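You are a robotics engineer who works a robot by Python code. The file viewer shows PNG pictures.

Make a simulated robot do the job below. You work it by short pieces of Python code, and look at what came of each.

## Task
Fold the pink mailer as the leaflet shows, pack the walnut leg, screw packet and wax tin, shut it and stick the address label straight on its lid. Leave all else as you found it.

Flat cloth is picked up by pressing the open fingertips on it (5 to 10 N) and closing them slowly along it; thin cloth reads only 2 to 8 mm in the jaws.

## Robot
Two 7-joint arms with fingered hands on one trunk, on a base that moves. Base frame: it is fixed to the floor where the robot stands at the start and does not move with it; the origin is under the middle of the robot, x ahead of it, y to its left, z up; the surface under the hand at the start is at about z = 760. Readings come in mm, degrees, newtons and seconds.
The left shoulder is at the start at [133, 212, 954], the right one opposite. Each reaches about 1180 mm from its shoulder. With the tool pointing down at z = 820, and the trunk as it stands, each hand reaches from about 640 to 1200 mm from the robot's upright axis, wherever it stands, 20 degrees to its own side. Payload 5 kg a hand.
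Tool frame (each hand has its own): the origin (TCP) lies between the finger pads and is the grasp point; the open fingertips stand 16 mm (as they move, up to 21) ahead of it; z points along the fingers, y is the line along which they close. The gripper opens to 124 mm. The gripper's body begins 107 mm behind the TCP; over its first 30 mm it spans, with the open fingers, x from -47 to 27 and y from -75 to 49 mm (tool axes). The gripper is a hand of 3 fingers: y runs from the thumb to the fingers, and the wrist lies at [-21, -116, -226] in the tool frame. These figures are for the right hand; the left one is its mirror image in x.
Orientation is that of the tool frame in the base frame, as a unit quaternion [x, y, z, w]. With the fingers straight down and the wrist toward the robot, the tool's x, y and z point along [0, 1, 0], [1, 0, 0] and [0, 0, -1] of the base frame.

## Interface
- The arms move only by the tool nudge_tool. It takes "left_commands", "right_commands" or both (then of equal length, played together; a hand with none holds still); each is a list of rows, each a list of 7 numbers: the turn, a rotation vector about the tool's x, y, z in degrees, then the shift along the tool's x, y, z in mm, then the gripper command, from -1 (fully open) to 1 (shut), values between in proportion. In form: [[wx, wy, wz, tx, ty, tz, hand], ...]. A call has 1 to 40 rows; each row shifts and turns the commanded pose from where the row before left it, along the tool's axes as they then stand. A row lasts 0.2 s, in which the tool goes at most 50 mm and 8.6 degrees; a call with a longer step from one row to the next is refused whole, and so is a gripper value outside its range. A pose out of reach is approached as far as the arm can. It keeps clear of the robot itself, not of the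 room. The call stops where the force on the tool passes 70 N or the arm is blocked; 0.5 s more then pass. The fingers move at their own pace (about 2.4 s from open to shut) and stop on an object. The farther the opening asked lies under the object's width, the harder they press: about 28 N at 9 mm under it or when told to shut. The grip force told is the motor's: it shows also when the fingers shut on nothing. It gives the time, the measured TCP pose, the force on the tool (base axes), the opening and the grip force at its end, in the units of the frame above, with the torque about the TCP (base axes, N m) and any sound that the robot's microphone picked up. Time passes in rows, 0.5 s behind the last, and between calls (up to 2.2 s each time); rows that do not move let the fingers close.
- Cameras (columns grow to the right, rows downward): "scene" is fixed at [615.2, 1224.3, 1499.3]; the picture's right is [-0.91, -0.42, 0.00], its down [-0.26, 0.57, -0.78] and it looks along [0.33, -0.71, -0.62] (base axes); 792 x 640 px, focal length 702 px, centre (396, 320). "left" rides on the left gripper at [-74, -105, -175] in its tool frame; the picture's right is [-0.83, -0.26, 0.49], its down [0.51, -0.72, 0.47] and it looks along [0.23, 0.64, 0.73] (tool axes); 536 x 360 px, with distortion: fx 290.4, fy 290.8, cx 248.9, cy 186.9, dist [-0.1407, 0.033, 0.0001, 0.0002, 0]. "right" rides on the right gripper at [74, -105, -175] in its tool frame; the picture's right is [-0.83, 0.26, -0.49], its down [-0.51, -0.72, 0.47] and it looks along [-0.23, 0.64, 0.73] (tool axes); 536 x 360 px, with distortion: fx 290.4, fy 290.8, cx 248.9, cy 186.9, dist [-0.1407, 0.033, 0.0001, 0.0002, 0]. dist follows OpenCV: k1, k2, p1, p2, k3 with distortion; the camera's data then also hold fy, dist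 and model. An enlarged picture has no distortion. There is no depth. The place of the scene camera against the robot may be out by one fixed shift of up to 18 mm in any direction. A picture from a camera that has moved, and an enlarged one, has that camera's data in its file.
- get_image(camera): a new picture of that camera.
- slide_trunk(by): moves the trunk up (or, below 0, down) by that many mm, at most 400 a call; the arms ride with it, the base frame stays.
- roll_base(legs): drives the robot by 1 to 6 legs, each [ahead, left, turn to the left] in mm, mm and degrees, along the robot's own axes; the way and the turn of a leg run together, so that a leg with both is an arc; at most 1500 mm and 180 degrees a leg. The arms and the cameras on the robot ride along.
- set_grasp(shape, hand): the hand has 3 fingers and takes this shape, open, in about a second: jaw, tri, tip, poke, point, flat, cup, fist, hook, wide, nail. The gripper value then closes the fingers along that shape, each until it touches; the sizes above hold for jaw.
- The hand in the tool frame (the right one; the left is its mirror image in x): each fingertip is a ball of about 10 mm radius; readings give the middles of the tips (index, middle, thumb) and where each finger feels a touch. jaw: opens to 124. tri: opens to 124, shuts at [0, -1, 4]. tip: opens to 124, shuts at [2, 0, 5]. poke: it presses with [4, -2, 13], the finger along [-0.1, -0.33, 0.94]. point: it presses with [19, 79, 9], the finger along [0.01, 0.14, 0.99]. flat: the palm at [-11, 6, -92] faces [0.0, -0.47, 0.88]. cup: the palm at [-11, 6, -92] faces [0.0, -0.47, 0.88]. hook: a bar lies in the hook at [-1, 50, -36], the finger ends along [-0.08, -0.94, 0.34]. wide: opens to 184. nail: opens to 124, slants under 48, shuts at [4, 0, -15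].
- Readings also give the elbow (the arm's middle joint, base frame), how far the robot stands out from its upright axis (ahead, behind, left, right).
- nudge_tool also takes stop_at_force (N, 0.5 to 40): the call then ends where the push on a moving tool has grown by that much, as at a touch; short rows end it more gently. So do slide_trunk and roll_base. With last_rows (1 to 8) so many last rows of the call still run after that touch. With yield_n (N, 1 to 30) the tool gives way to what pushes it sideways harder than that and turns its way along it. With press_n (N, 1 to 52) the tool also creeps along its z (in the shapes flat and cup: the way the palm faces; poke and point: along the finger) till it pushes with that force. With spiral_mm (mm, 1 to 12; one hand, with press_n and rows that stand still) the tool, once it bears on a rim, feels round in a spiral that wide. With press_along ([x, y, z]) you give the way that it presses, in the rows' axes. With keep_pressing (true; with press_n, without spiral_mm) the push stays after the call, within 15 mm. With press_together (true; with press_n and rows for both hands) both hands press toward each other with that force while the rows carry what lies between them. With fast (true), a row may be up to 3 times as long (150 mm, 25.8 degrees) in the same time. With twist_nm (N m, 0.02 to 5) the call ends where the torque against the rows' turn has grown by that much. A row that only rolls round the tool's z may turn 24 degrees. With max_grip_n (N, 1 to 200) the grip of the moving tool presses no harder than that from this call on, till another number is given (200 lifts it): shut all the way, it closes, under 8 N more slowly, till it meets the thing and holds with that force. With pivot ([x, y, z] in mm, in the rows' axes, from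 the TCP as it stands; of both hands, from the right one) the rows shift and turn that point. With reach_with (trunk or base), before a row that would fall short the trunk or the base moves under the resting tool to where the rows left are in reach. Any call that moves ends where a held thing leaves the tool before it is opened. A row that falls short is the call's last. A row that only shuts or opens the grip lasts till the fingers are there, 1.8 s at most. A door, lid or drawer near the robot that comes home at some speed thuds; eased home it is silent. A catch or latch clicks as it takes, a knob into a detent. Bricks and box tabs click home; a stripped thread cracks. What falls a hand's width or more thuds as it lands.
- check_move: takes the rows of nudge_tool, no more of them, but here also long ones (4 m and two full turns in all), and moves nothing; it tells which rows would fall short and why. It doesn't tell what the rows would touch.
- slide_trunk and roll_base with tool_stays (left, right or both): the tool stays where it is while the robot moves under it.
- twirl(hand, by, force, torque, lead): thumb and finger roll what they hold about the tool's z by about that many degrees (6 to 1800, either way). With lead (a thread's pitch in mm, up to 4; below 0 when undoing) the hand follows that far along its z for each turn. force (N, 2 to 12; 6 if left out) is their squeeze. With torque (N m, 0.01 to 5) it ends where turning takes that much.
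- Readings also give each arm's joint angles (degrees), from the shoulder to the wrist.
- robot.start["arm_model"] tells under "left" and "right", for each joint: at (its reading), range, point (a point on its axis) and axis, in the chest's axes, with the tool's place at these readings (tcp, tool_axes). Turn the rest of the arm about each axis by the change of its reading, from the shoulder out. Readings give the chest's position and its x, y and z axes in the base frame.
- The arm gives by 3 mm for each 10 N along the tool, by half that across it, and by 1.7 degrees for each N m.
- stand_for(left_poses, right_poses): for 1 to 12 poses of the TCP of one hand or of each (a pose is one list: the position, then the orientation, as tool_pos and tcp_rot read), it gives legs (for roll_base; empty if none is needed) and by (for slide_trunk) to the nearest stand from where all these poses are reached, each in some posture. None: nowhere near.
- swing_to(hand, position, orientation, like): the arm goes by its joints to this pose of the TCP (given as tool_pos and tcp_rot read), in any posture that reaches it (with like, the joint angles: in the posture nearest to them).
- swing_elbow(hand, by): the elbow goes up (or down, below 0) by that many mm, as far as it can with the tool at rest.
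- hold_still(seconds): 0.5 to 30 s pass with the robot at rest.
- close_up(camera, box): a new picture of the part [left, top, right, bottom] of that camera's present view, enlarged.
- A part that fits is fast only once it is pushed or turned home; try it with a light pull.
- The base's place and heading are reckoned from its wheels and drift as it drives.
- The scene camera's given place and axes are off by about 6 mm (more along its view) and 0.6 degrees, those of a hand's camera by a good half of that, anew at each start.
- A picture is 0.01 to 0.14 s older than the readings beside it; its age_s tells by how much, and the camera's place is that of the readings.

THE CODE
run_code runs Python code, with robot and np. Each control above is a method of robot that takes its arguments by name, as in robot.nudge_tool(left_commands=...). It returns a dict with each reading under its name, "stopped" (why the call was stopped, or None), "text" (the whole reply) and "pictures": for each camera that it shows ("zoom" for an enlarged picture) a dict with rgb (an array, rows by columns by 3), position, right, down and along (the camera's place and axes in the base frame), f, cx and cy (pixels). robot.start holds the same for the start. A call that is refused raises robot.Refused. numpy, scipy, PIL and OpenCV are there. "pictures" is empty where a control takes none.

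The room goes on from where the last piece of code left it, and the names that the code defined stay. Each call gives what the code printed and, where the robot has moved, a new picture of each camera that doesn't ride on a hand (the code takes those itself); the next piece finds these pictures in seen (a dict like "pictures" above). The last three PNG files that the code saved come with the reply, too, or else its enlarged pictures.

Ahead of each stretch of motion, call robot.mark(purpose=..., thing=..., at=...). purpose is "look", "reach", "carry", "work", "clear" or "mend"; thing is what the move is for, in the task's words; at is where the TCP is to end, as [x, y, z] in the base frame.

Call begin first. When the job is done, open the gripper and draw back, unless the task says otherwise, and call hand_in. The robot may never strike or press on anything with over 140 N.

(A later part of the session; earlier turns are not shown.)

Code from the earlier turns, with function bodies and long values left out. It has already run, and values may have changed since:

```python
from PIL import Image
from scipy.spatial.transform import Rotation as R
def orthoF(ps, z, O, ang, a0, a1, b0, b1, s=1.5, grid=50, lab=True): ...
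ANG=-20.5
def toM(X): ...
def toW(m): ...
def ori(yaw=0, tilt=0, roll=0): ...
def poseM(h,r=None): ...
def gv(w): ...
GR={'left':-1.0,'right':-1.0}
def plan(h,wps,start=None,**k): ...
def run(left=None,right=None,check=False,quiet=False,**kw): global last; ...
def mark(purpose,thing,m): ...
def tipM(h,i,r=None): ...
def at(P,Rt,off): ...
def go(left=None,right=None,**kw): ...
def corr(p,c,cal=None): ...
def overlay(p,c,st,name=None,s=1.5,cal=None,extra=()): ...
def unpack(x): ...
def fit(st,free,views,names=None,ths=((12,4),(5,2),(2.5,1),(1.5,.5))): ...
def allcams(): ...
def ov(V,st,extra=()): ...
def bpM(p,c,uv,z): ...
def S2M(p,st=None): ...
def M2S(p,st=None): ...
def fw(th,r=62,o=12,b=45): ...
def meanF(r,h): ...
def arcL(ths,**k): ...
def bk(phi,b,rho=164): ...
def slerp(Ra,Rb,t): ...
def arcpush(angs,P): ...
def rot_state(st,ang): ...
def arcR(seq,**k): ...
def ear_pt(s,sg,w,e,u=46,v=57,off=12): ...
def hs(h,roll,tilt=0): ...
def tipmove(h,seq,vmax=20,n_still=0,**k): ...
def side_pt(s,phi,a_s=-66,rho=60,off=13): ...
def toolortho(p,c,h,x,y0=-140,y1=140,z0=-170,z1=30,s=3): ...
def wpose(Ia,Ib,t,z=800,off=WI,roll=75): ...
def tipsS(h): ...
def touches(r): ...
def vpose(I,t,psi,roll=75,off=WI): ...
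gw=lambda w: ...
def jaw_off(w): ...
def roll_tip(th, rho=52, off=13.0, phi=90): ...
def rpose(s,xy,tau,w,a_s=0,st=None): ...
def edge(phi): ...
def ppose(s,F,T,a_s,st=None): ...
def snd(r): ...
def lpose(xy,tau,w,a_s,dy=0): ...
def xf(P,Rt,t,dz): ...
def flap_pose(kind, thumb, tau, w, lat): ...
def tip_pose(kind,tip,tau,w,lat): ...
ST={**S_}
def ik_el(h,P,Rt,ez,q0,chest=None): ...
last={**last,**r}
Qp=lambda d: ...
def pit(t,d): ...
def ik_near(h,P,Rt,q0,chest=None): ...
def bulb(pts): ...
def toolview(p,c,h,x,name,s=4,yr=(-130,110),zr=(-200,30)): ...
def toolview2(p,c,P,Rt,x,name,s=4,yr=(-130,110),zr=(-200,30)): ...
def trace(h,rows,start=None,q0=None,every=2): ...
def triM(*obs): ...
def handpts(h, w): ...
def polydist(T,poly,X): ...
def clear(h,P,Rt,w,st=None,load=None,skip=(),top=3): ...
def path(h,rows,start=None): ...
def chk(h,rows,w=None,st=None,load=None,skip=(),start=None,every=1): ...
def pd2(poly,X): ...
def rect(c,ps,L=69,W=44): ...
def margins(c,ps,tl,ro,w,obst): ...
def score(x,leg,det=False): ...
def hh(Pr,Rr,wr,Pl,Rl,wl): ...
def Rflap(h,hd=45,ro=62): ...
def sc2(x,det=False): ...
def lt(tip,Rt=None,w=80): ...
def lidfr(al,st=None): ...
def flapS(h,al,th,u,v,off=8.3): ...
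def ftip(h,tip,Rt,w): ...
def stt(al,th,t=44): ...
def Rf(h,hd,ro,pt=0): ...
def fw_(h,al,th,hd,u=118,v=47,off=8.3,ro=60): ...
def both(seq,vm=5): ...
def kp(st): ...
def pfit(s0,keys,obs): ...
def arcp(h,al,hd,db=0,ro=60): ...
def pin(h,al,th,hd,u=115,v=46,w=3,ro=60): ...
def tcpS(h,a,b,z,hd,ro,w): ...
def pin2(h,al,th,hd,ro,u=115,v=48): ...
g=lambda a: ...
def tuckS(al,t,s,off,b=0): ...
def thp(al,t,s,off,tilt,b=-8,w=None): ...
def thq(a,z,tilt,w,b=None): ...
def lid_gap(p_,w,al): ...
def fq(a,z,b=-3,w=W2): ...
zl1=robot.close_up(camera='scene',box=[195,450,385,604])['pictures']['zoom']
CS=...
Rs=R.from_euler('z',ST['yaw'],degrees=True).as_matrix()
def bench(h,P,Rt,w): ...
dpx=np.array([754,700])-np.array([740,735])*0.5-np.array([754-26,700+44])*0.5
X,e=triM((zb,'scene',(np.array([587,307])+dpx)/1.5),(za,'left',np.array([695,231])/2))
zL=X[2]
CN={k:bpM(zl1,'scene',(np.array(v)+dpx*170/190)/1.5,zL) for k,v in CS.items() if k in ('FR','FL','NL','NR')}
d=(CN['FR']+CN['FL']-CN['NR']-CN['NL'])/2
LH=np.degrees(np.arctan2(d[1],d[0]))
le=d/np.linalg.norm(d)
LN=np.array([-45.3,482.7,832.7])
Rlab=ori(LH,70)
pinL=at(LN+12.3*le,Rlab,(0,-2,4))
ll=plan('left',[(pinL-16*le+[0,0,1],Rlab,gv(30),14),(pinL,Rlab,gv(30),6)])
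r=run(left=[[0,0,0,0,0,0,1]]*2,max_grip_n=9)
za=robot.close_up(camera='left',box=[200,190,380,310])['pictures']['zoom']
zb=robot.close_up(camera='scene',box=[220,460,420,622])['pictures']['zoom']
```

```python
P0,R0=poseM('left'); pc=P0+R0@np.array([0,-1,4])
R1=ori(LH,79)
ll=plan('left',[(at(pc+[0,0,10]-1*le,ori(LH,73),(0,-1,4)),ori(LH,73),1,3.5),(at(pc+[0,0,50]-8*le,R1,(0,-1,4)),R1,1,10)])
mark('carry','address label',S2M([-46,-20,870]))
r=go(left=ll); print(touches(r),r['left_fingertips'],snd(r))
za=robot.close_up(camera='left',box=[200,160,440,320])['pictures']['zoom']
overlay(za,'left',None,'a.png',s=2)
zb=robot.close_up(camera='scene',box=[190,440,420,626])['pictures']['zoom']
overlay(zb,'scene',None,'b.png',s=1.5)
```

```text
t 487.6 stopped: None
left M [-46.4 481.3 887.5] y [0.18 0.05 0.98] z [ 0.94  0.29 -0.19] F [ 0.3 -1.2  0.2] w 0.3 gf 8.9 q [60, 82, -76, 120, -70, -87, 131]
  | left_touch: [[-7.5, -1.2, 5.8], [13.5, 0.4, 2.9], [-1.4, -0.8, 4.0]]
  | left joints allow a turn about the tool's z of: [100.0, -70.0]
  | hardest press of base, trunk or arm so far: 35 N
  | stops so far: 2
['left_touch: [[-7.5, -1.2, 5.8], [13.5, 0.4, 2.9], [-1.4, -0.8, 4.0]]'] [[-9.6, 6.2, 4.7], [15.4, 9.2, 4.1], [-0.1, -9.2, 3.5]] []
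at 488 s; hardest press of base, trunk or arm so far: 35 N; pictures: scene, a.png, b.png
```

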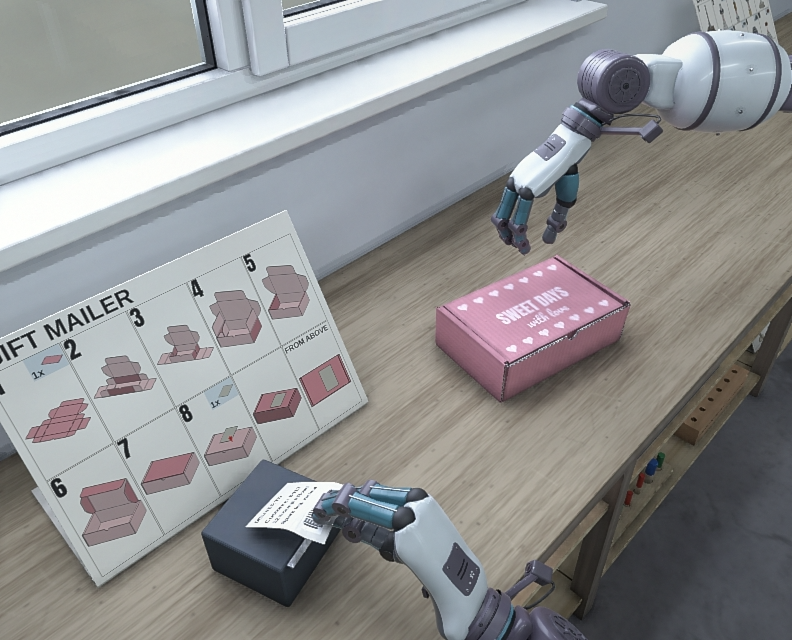

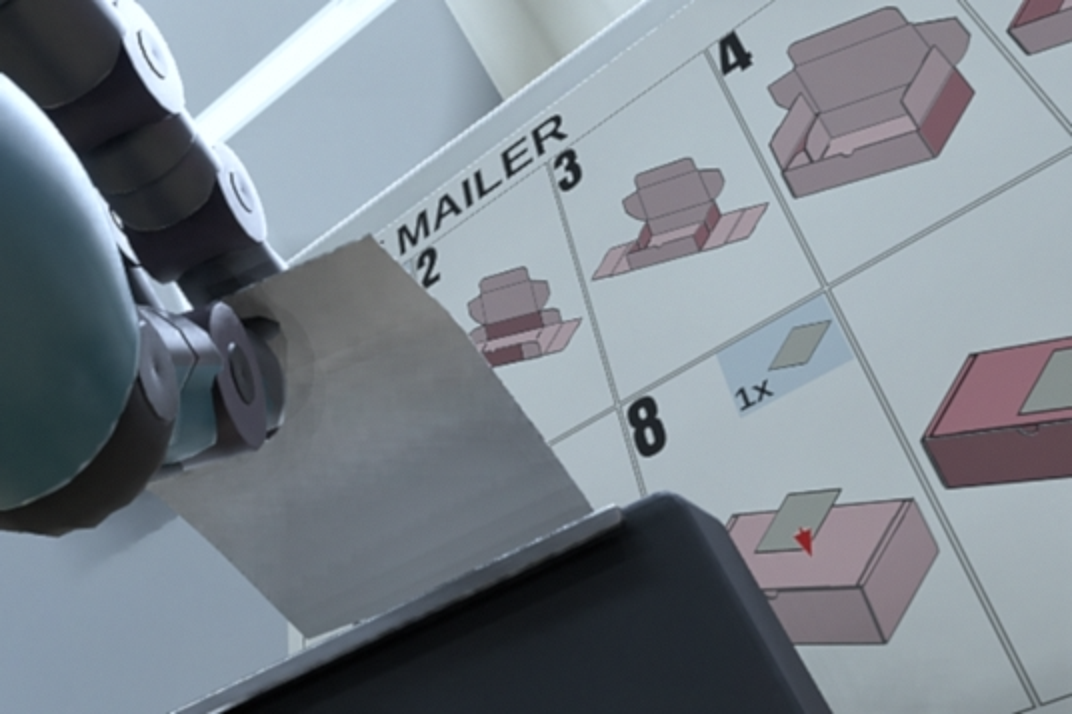

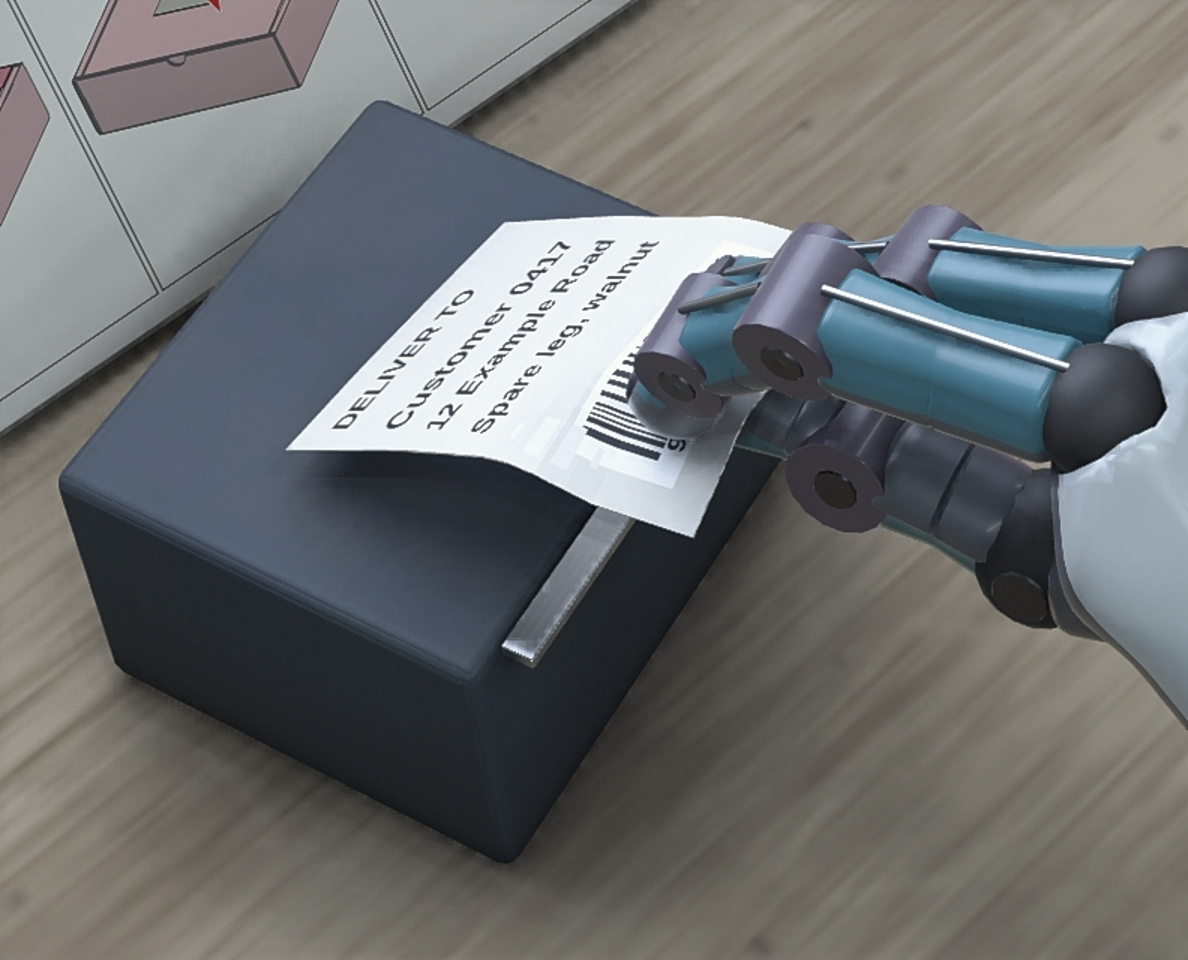

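```python
P0,R0=poseM('left')
Rbx=ori(ST['yaw'],80); HV=at(S2M([-34,-20.5,912]),Rbx,(0,-1,4))
ll=plan('left',[(P0+[0,-6,32],R0,1,12),(np.array([-10,360,928.]),slerp(R0,Rbx,.2),1,32),(np.array([20,200,928.]),slerp(R0,Rbx,.6),1,36),(HV+[5,50,12],Rbx,1,30),(HV,Rbx,1,14)])
print(len(ll)); trace('left',ll,every=3); print([bench('left',*x)[0] for x in path('left',ll)[::4]])
print([hh(*poseM('right'),30,P,Rt,0)[0] for P,Rt,_ in path('left',ll)[-4:]],tipsS('right'))
print(robot.check_move(left_commands=ll)['text'])
```

```text
22
0 [-46. 479. 898.] [ 60.  82. -76. 121. -70. -87. 131.] 0.0 el [-542.  674. 1092.] (array([-400.,  558.,  945.]), 280)
3 [-37. 446. 922.] [ 62.  81. -74. 124. -69. -85. 126.] 0.0 el [-535.  672. 1087.] (array([-392.,  542.,  955.]), 281)
6 [-10. 360. 928.] [ 65.  74. -74. 126. -69. -82. 119.] 0.0 el [-497.  654. 1038.] (array([-359.,  496.,  934.]), 243)
9 [  8. 264. 928.] [ 67.  65. -75. 126. -71. -77. 114.] 0.0 el [-455.  625.  991.] (array([-330.,  445.,  910.]), 205)
12 [ 19. 172. 928.] [ 69.  57. -76. 125. -72. -73. 110.] 0.0 el [-414.  589.  951.] (array([-303.,  392.,  889.]), 172)
15 [ 14.  87. 926.] [ 71.  50. -78. 124. -73. -71. 107.] 0.0 el [-380.  548.  918.] (array([-286.,  339.,  872.]), 148)
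18 [ 10.  17. 923.] [ 72.  43. -80. 122. -74. -69. 104.] 0.0 el [-352.  507.  892.] (array([-273.,  290.,  857.]), 127)
21 [  7. -20. 914.] [ 71.  39. -81. 120. -74. -70. 102.] 0.0 el [-339.  475.  872.] (array([-269.,  254.,  842.]), 114)
[(47, 'cam'), (62, 'wrist'), (49, 'wrist'), (40, 'wrist'), (37, 'wrist'), (29, 'wrist')]
[77, 75, 73, 72] [[58.8, -26.3, 899.9], [83.0, -29.9, 900.0], [59.0, -75.8, 902.4]]
every row is in reach
left fingertips at the last pose, as now bent (base frame): [[744.0, 331.0, 917.0], [757.0, 352.0, 920.0], [745.0, 341.0, 902.0]]
at 488 s; hardest press of base, trunk or arm so far: 35 N; pictures: scene
```

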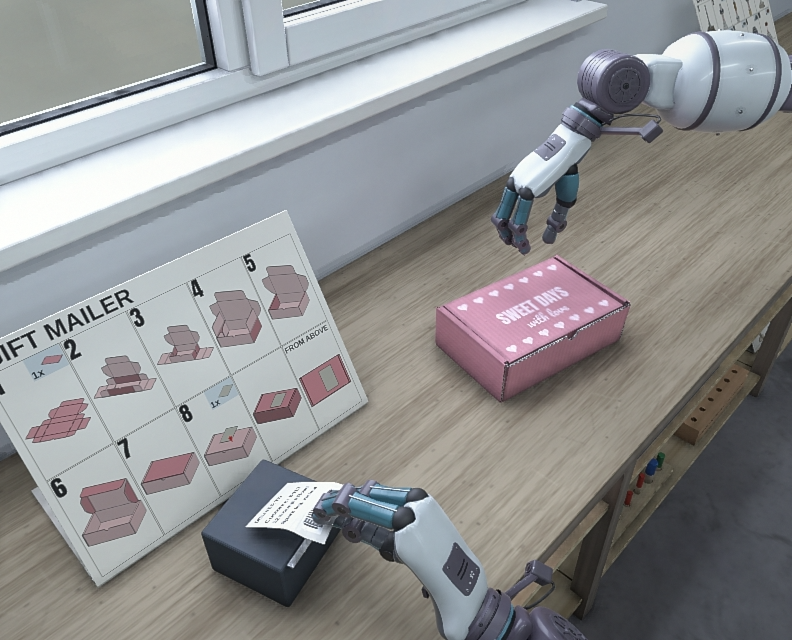

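```python
Rbx=ori(ST['yaw'],75); HV=at(S2M([-30,-20.5,918]),Rbx,(0,-1,4))
ll=plan('left',[(P0+[0,-6,32],R0,1,12),(np.array([-10,360,930.]),slerp(R0,Rbx,.2),1,32),(np.array([20,200,932.]),slerp(R0,Rbx,.6),1,36),(HV+[5,50,10],Rbx,1,30),(HV,Rbx,1,14)])
r=go(left=ll); print(touches(r),r['left_fingertips'],snd(r),toM(last['left_elbow']))
V=allcams(); pl,pr=V[0][0],V[1][0]
overlay(pl,'left',None,'a.png'); overlay(pr,'right',None,'b.png')
zb=robot.close_up(camera='scene',box=[430,230,650,408])['pictures']['zoom']
overlay(zb,'scene',None,'c.png',s=1.5)
```

```text
t 492.4 stopped: None
left M [ 11.9 -20.6 918.1] y [ 0.26 -0.05  0.96] z [ 0.94 -0.19 -0.27] F [-1.5  0.2 -0.2] w 0.3 gf 8.8 q [73, 39, -80, 123, -66, -70, 97]
  | left_touch: [[-8.1, -1.2, 4.2], [12.5, 0.7, 2.6], [-1.0, -1.2, 4.6]]
  | left joints allow a turn about the tool's z of: [290.0, -180.0]
  | hardest press of base, trunk or arm so far: 35 N
  | stops so far: 2
['left_touch: [[-8.1, -1.2, 4.2], [12.5, 0.7, 2.6], [-1.0, -1.2, 4.6]]'] [[-9.6, 6.2, 4.7], [15.4, 9.2, 4.1], [-0.1, -9.2, 3.5]] [] [-330.64003536  480.00509061  884.9       ]
at 492 s; hardest press of base, trunk or arm so far: 35 N; pictures: scene, a.png, b.png, c.png
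```

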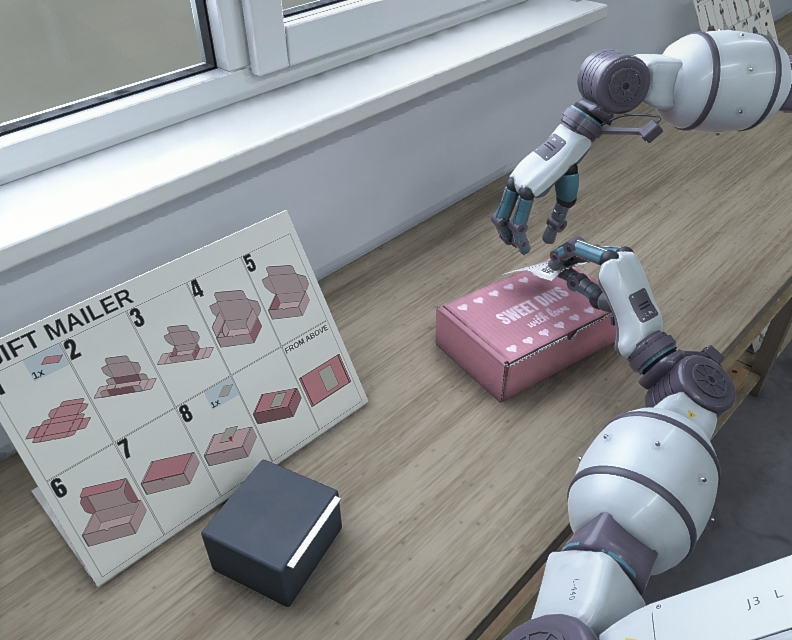

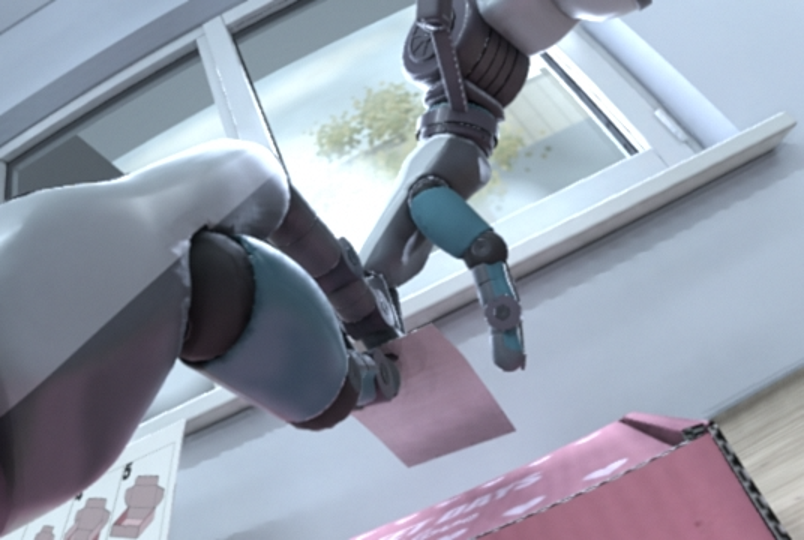

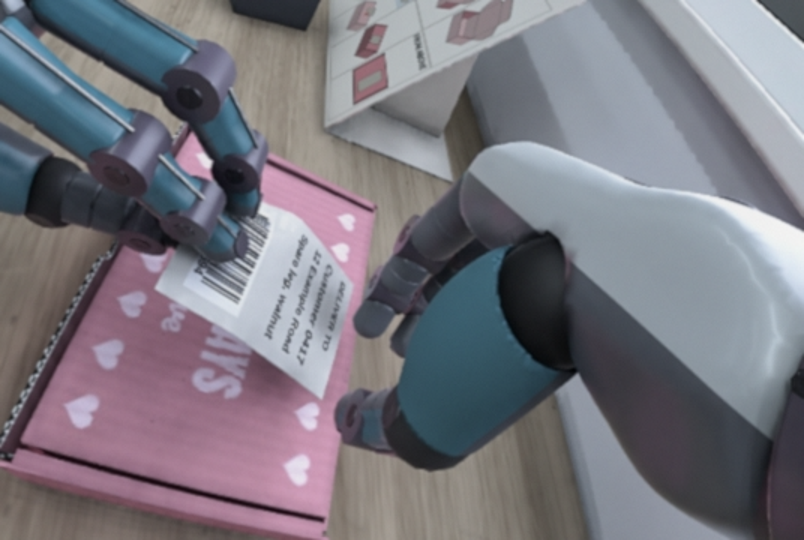

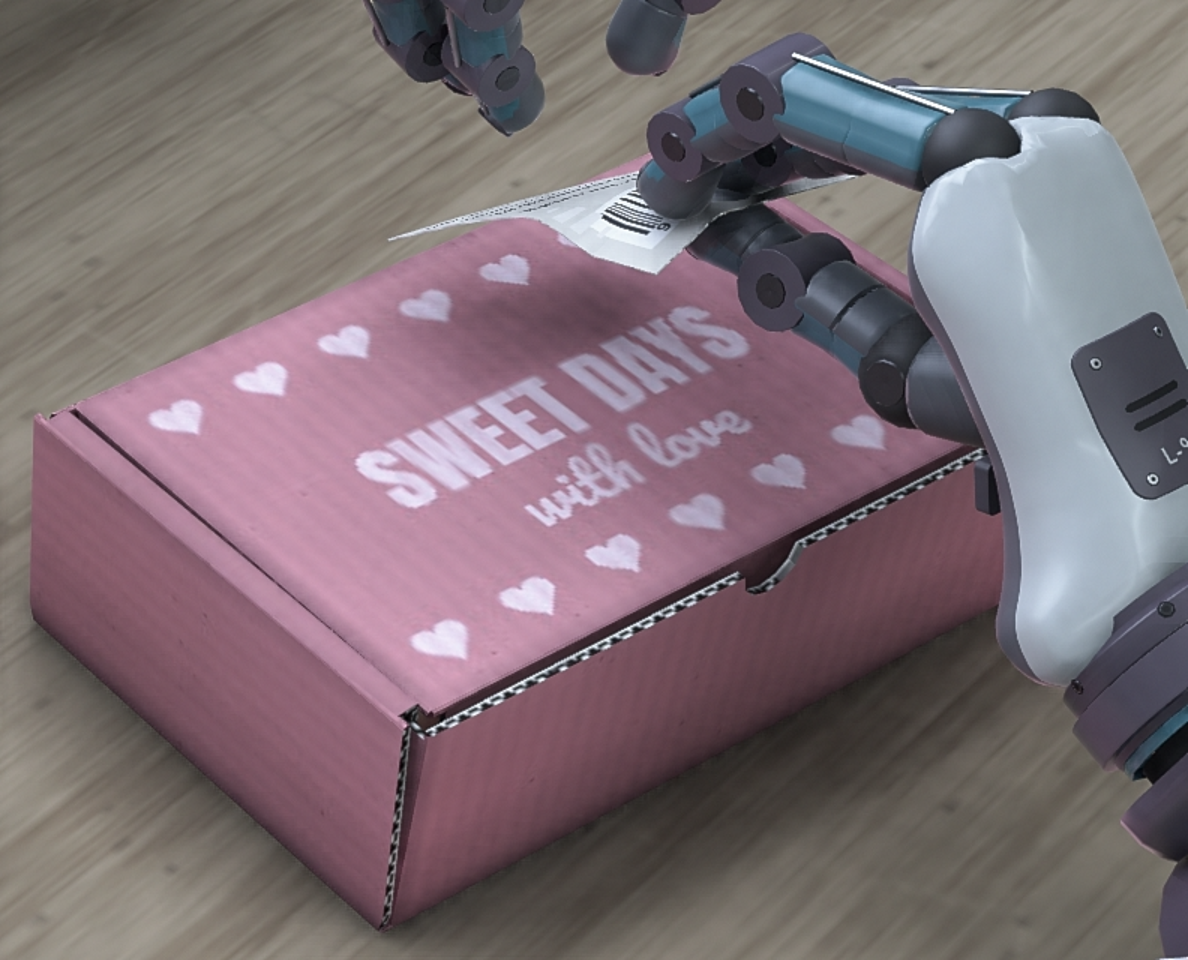

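```python
zr=robot.close_up(camera='right',box=[0,60,420,342])['pictures']['zoom']; overlay(zr,'right',None,'a.png',s=2)
zr2=robot.close_up(camera='right',box=[0,180,268,360])['pictures']['zoom']; overlay(zr2,'right',None,'b.png',s=2)
S_=lambda X: M2S(X).round(1)
LB={}
for k,ob in dict(FL=[(pr,'right',(352,284)),(pl,'left',(408,467))],FL3=[(pr,'right',(352,284)),(zb,'scene',(388,240))],FR=[(pr,'right',(322,398)),(pl,'left',(515,430))],NR=[(pr,'right',(155,288)),(pl,'left',(433,324))],hR=[(pr,'right',(326,519)),(pl,'left',(624,419))],hL=[(pr,'right',(372,210)),(zb,'scene',(76,408))]).items():
    X,e=triM(*[(p,c,np.array(uv)/1.5) for p,c,uv in ob]); LB[k]=X; print(k,S_(X),e)
for k,uv,z_ in (('hL',(372,210),840),('hR',(326,519),840),('lR',(21,443),835)): print(k,S_(bpM(pr,'right',np.array(uv)/1.5,z_)))
for k,uv,z_ in (('hL',(76,408),840),('lL',(432,714),835),('NL',(658,275),918)): print(k,S_(bpM(zb,'scene',np.array(uv)/1.5,z_)))
print(S_(poseM('left')[0]),tipsS('left'))
```

```text
FL [ 59.7  19.9 865.1] [1.1, 1.1]
FL3 [ 59.7  20.7 866.1] [0.5, 0.5]
FR [ 56.6 -55.8 857.6] [0.7, 0.7]
NR [-42.  -56.6 914.3] [1.1, 1.1]
hR [  80.3 -116.   834.1] [2.0, 2.0]
hL [ 76.4 121.3 838.2] [0.1, 0.1]
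hL [ 75.6 119.3 840. ]
hR [  78.  -114.6  840. ]
lR [ -76.5 -114.3  835. ]
hL [ 74.6 122.7 840. ]
lL [-78.8 120.6 835. ]
NL [-46.7  23.8 918. ]
[-32.4 -19.9 918.1] [[-26.3, -29.5, 922.8], [-26.0, -4.5, 925.9], [-31.5, -20.0, 908.3]]
at 492 s; hardest press of base, trunk or arm so far: 35 N; pictures: a.png, b.png
```

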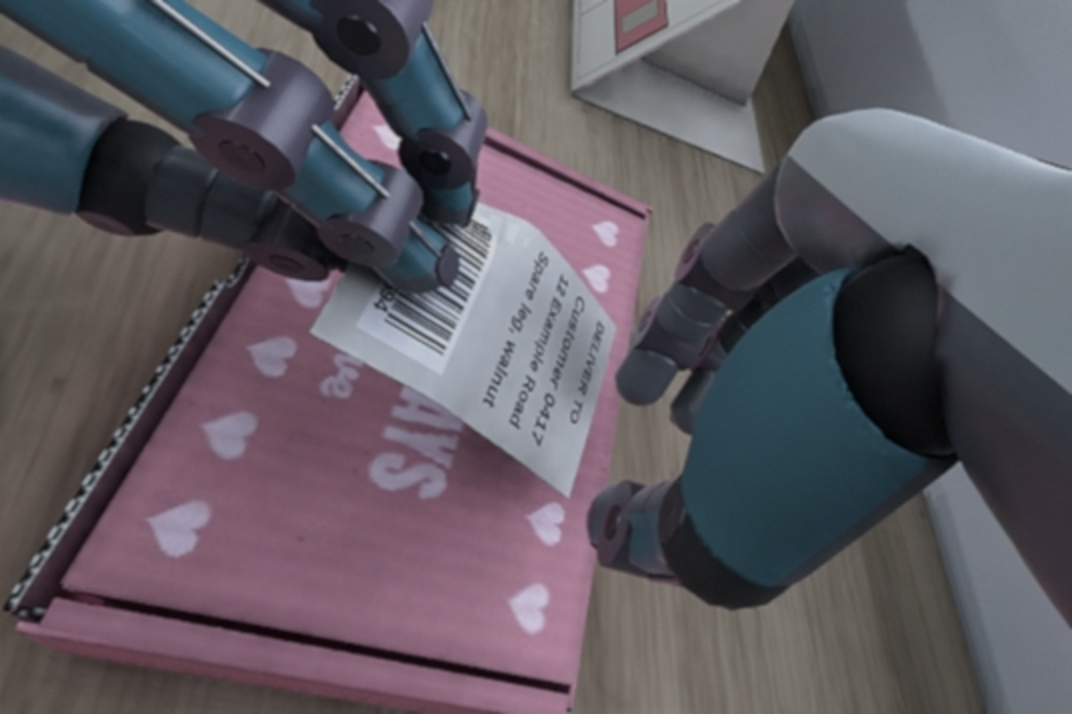

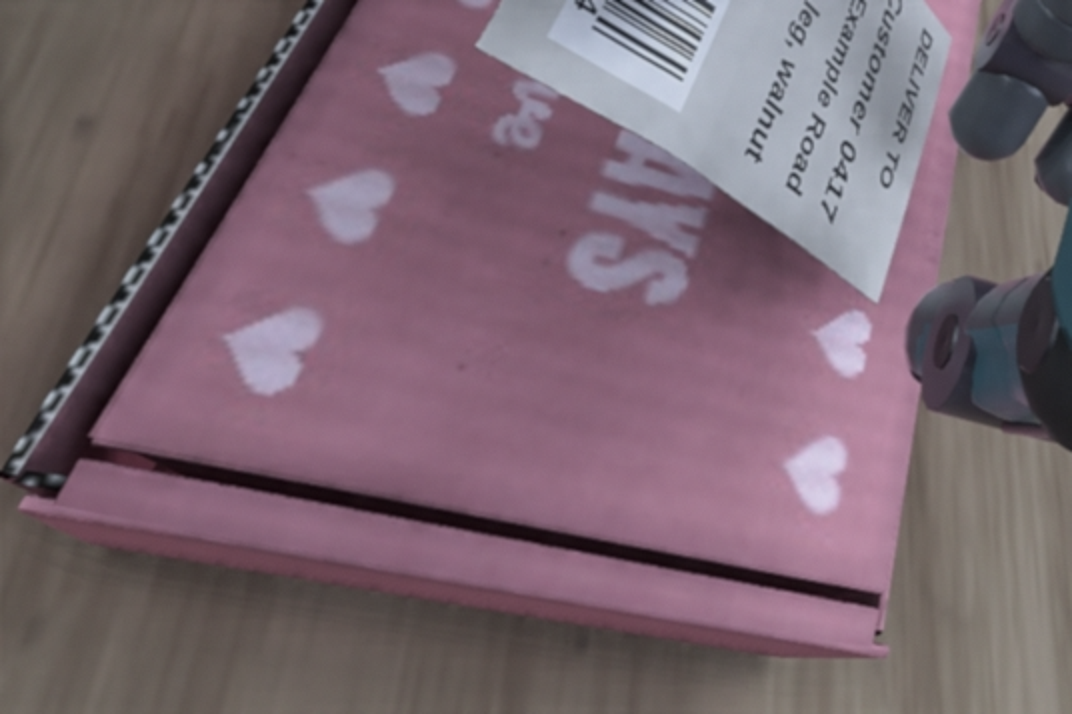

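```python
P0,R0=poseM('left'); pc=M2S(P0+R0@np.array([0,-1,4])); print(pc)
def lab(a,b,z,pitch,roll,yw=0.3):
    Rt=Rs@R.from_euler('z',yw,degrees=True).as_matrix()@R.from_euler('x',roll,degrees=True).as_matrix()@ori(0,90-pitch); return (at(S2M([a,b,z]),Rt,(0,-1,4)),Rt,1)
w1=lab(pc[0],pc[1]+2,pc[2]-13,15.5,-4)
ll=plan('left',[w1+(5,)],wmax=2)
r=go(left=ll)
def meas():
    global pl,pr,V
    V=allcams(); pl,pr=V[0][0],V[1][0]
    za=robot.close_up(camera='left',box=[230,190,440,330])['pictures']['zoom']; overlay(za,'left',None,'a.png',s=2)
    zr=robot.close_up(camera='right',box=[70,120,310,300])['pictures']['zoom']; overlay(zr,'right',None,'b.png',s=2)
    zb=robot.close_up(camera='scene',box=[430,230,650,408])['pictures']['zoom']; overlay(zb,'scene',None,'c.png',s=1.5)
    return za,zr,zb
za,zr,zb=meas()
```

```text
[-28.86268206 -19.89377757 916.06538399]
t 493.4 stopped: None
left M [ 14.  -18.3 905.3] y [0.27 0.01 0.96] z [ 0.94 -0.2  -0.26] F [-0.6 -0.4  1.2] w 0.3 gf 9.3 q [71, 38, -80, 121, -68, -71, 102]
  | left_touch: [[-7.8, -1.3, 5.0], [12.9, 1.6, 2.3], [-1.0, -1.5, 4.1]]
  | left joints allow a turn about the tool's z of: [290.0, -170.0]
  | hardest press of base, trunk or arm so far: 35 N
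  | stops so far: 2
at 493 s; hardest press of base, trunk or arm so far: 35 N; pictures: scene, a.png, b.png, c.png
```

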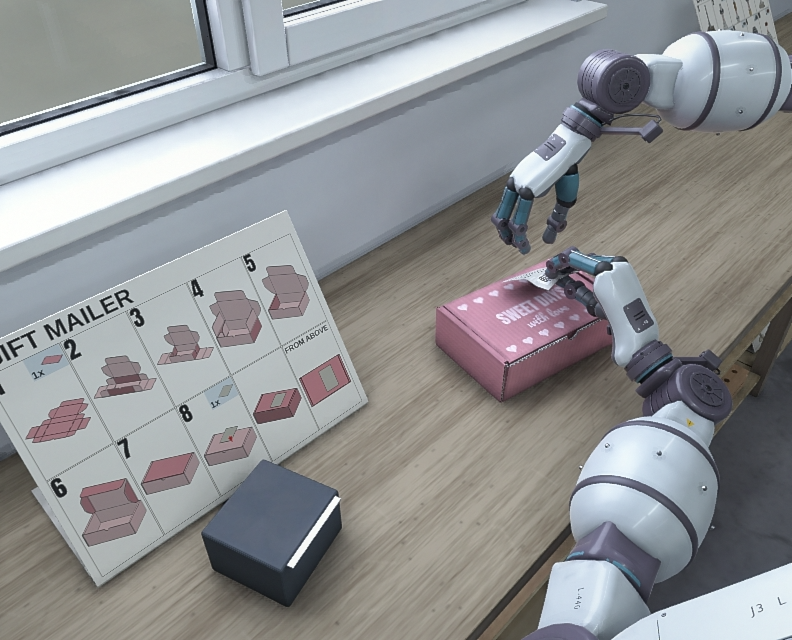

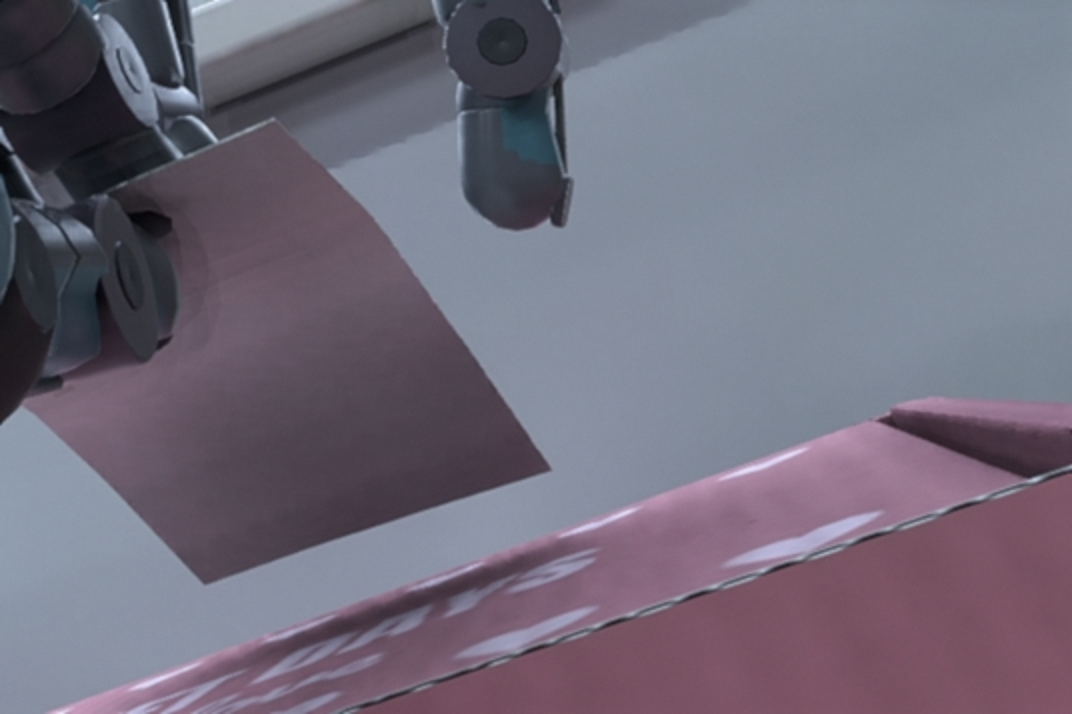

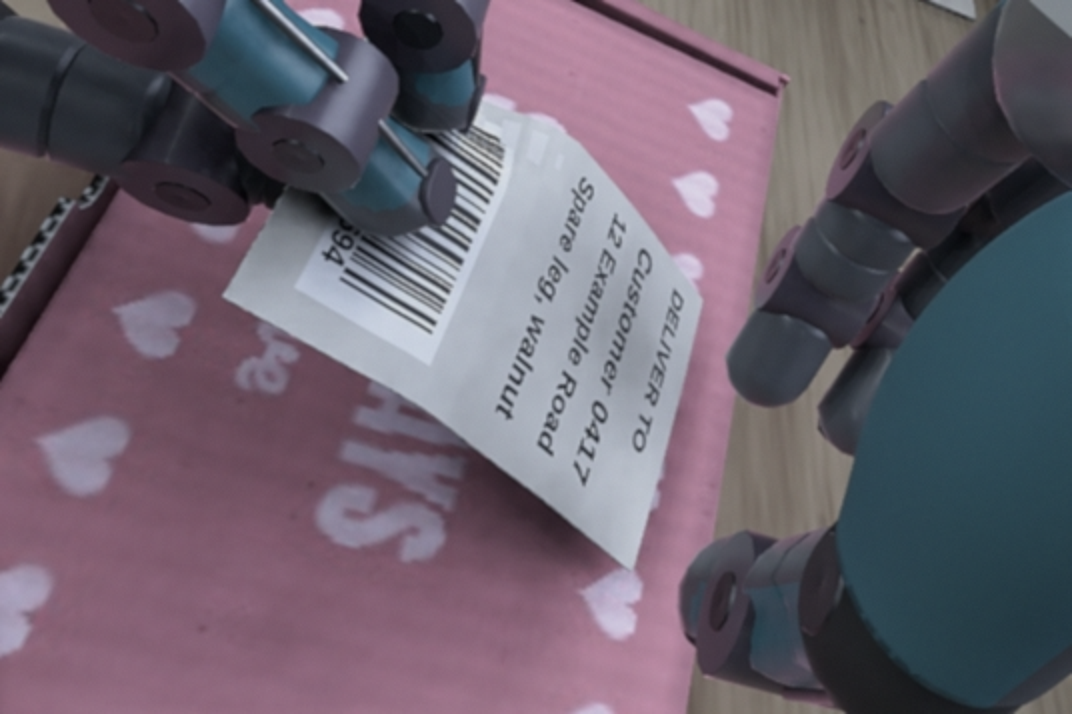

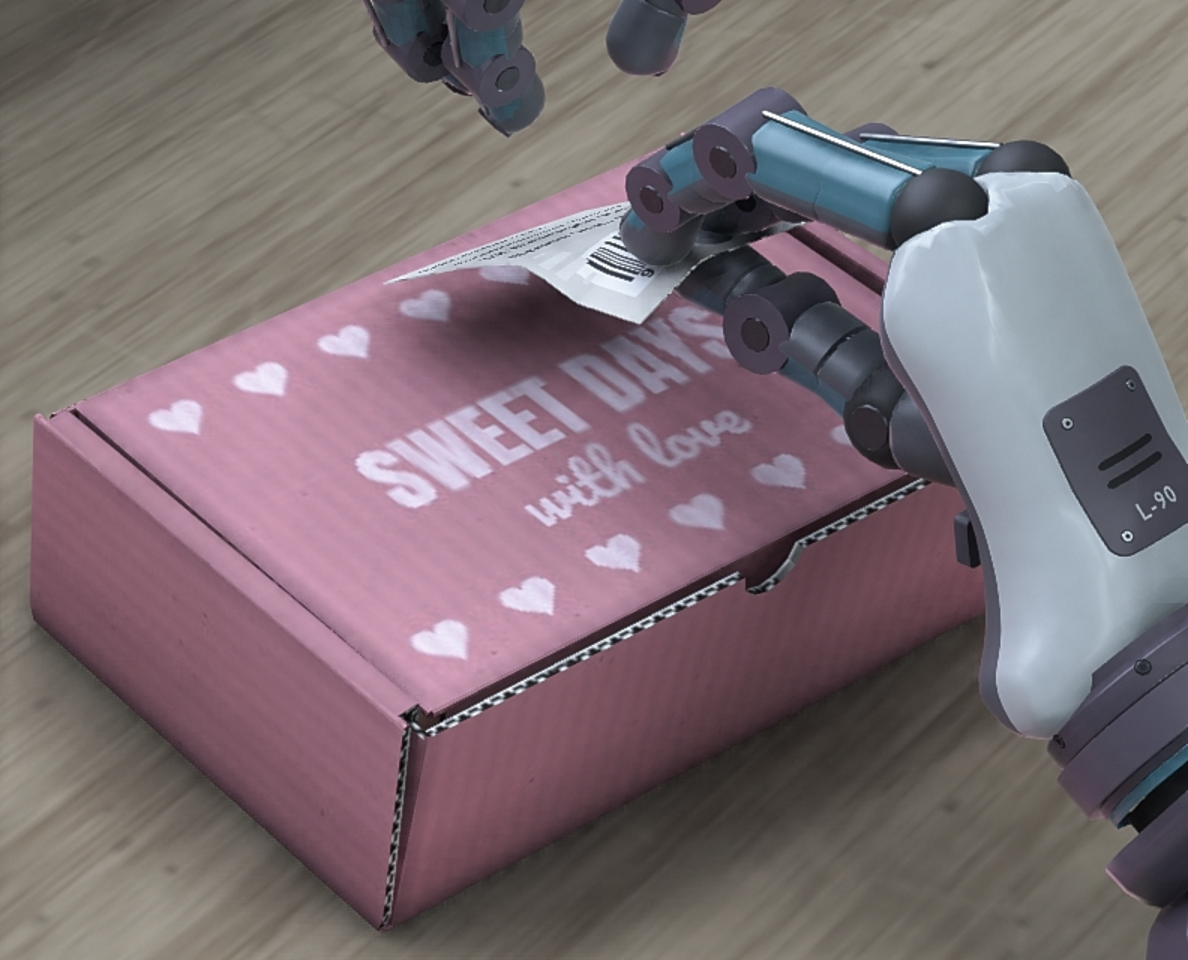

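```python
import inspect
print(ST, GR)
print(poseM('left')[0], poseM('right')[0])
print(tipsS('left'), tipsS('right'))
```

```text
{'a': 47.6, 'b': -7.5, 'yaw': -11.3, 'f': 88.5, 'pitch': 0, 'piv': -43, 'k': 90, 'lid': 92, 'dR': 90, 'ekR': 90, 'efR': 90, 'oR': 90, 'iR': 180, 'ekL': 90, 'efL': 90, 'oL': 90, 'iL': 180, 't': 88, 'dL': 90} {'left': 1.0, 'right': 0.5161290322580645}
[ 13.98026606 -18.26039871 905.3       ] [ 99.08828012 -70.56743401 905.3       ]
[[-24.7, -26.4, 910.7], [-24.6, -1.2, 912.1], [-29.9, -17.9, 895.5]] [[58.8, -26.6, 900.0], [83.0, -30.1, 900.1], [59.0, -76.1, 902.5]]
at 493 s; hardest press of base, trunk or arm so far: 35 N; pictures: none, as the robot has not moved
```

```python
za,zr,zb=meas()
```

```text
at 493 s; hardest press of base, trunk or arm so far: 35 N; pictures: a.png, b.png, c.png
```

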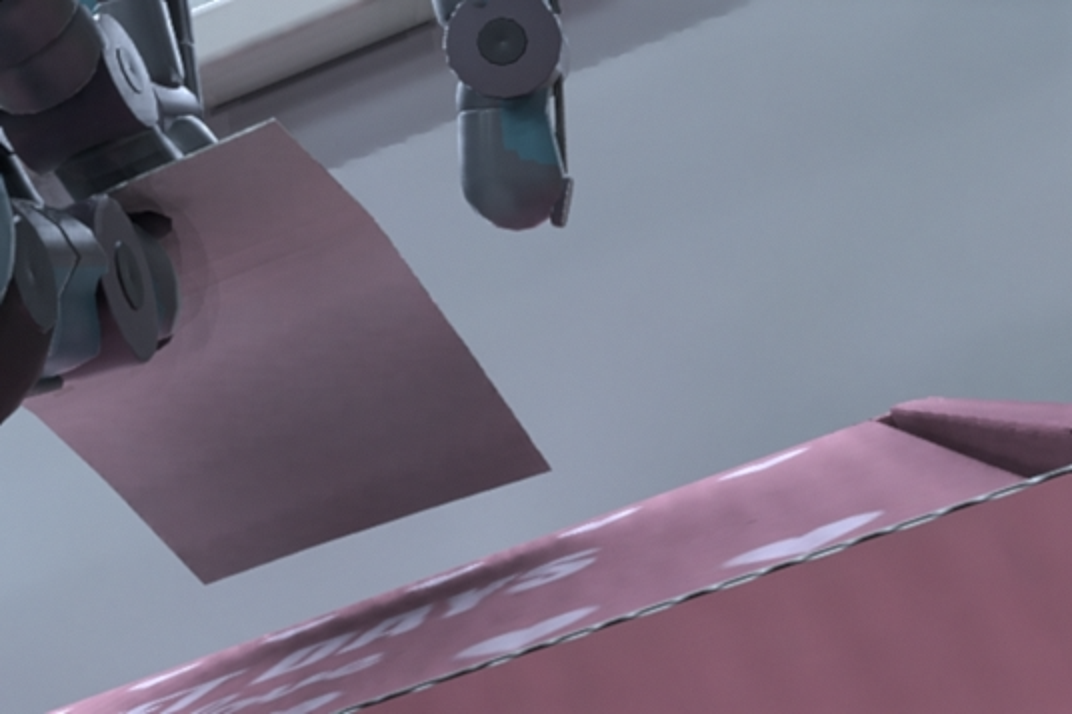

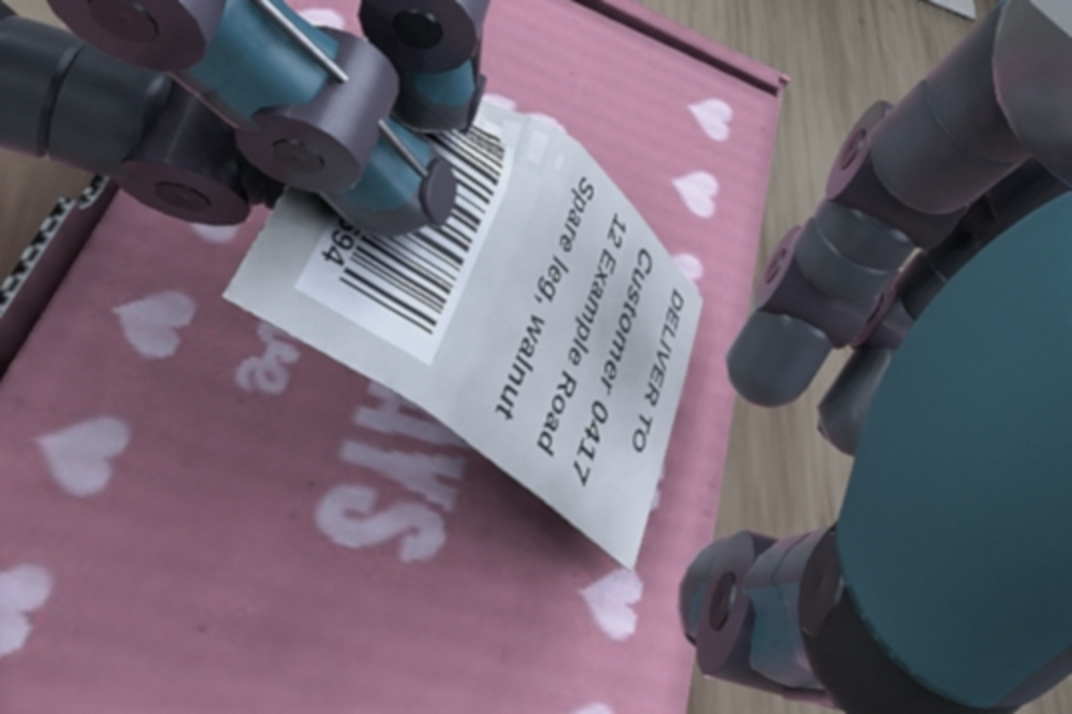

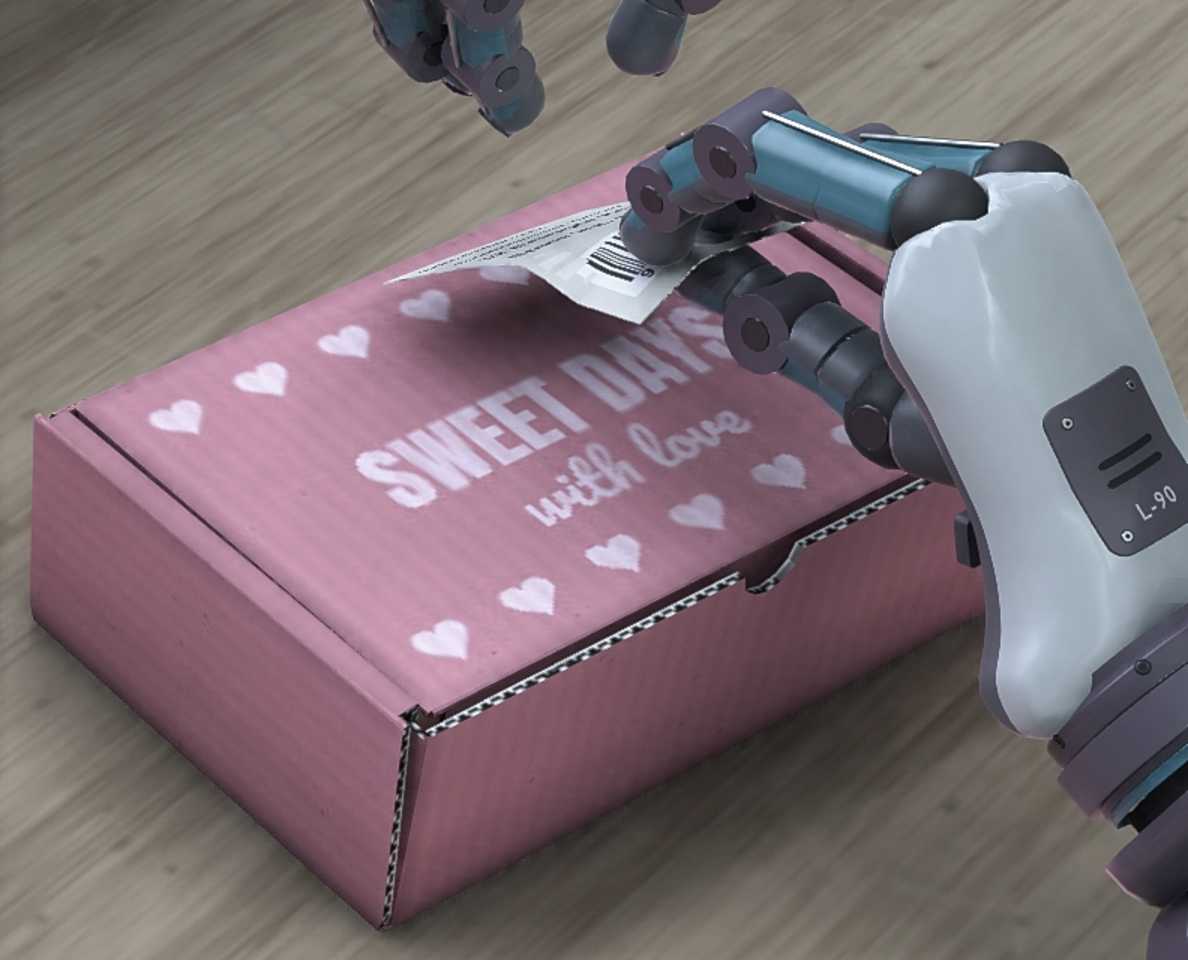

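```python
def T(*o):
    X,e=triM(*[(p,c,np.array(uv)/s) for p,c,uv,s in o]); return M2S(X).round(1),e
print('FL',T((zr,'right',(702,298),2),(za,'left',(205,583),2),(zb,'scene',(384,284),1.5)))
print('FL',T((zr,'right',(702,298),2),(za,'left',(205,583),2)))
print('FR',T((zr,'right',(633,569),2),(za,'left',(551,470),2)))
print('NR',T((zr,'right',(223,295),2),(za,'left',(274,119),2)))
print(M2S(toM(corr(za,'left')['position'])),M2S(toM(corr(zr,'right')['position'])))
```

```text
FL (array([ 60.7,  20.2, 849.7]), [1.3, 1.3, 0.2])
FL (array([ 60.6,  20.2, 849.5]), [1.3, 1.3])
FR (array([ 57.2, -56.2, 846.9]), [1.2, 1.2])
NR (array([-41.6, -53.3, 904.7]), [0.8, 0.8])
[-229.93937018  -92.97627929  849.71118633] [ -25.78033749 -140.21807551 1080.11289863]
at 493 s; hardest press of base, trunk or arm so far: 35 N; pictures: none, as the robot has not moved
```

```python
def B(p,c,uv,z,s=1): return M2S(bpM(p,c,np.array(uv)/s,z)).round(1)
for uv in [(711,119),(696,193),(612,603)]: print('far hearts',B(zr,'right',uv,839.5,2))
for uv in [(155,322),(83,455),(15,607)]: print('near hearts',B(zr,'right',uv,836,2))
for uv in [(781,100),(760,250),(725,480),(690,712)]: print('hinge',B(zr,'right',uv,839,2))
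for uv in [(177,416),(261,379),(345,342),(426,305)]: print('far hearts scene',B(zb,'scene',uv,839.5,1.5))
for uv in [(440,637),(528,594),(614,551),(698,511),(779,470)]: print('near hearts scene',B(zb,'scene',uv,836,1.5))
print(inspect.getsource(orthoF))
im=orthoF(corr(pr,'right'),839,toW([ST['a'],ST['b'],0]),ANG+ST['yaw'],-100,100,-160,160,3.5,20)
print(type(im))
(im if hasattr(im,'save') else Image.fromarray(im)).save('a.png')
Image.fromarray(pr['rgb']).resize((1072,720),Image.BICUBIC).save('b.png')
```

```text
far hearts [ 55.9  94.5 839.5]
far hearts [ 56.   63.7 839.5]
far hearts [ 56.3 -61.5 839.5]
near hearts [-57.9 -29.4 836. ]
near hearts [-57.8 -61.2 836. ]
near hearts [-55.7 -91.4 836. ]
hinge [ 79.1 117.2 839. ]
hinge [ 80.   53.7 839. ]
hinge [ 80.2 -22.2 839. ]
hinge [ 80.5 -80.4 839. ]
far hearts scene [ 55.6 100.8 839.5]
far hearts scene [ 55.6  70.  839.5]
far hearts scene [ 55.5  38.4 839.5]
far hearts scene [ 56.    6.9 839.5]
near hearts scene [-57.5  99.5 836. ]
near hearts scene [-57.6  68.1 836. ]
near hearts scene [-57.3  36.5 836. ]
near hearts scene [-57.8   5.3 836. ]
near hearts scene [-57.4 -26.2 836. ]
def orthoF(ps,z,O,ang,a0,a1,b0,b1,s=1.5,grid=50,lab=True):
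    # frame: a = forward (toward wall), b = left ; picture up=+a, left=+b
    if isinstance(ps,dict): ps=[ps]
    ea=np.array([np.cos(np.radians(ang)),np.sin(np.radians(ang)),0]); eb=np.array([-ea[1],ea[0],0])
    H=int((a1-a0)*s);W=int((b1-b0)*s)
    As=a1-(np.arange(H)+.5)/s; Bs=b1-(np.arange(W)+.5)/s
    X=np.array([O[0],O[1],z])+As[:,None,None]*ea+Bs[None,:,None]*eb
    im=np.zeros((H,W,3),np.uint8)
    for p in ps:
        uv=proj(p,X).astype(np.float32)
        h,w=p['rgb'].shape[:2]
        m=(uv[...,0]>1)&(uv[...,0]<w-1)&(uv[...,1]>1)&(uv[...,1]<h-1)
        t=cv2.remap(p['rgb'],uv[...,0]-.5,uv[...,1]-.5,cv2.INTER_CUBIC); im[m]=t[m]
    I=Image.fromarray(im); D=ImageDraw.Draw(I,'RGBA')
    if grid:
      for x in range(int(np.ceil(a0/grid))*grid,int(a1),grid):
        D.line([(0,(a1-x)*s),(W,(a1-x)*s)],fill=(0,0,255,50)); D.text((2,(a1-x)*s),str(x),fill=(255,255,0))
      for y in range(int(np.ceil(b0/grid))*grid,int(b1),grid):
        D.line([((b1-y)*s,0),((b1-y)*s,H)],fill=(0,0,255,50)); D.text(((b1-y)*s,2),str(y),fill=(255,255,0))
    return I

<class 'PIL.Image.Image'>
at 493 s; hardest press of base, trunk or arm so far: 35 N; pictures: a.png, b.png
```

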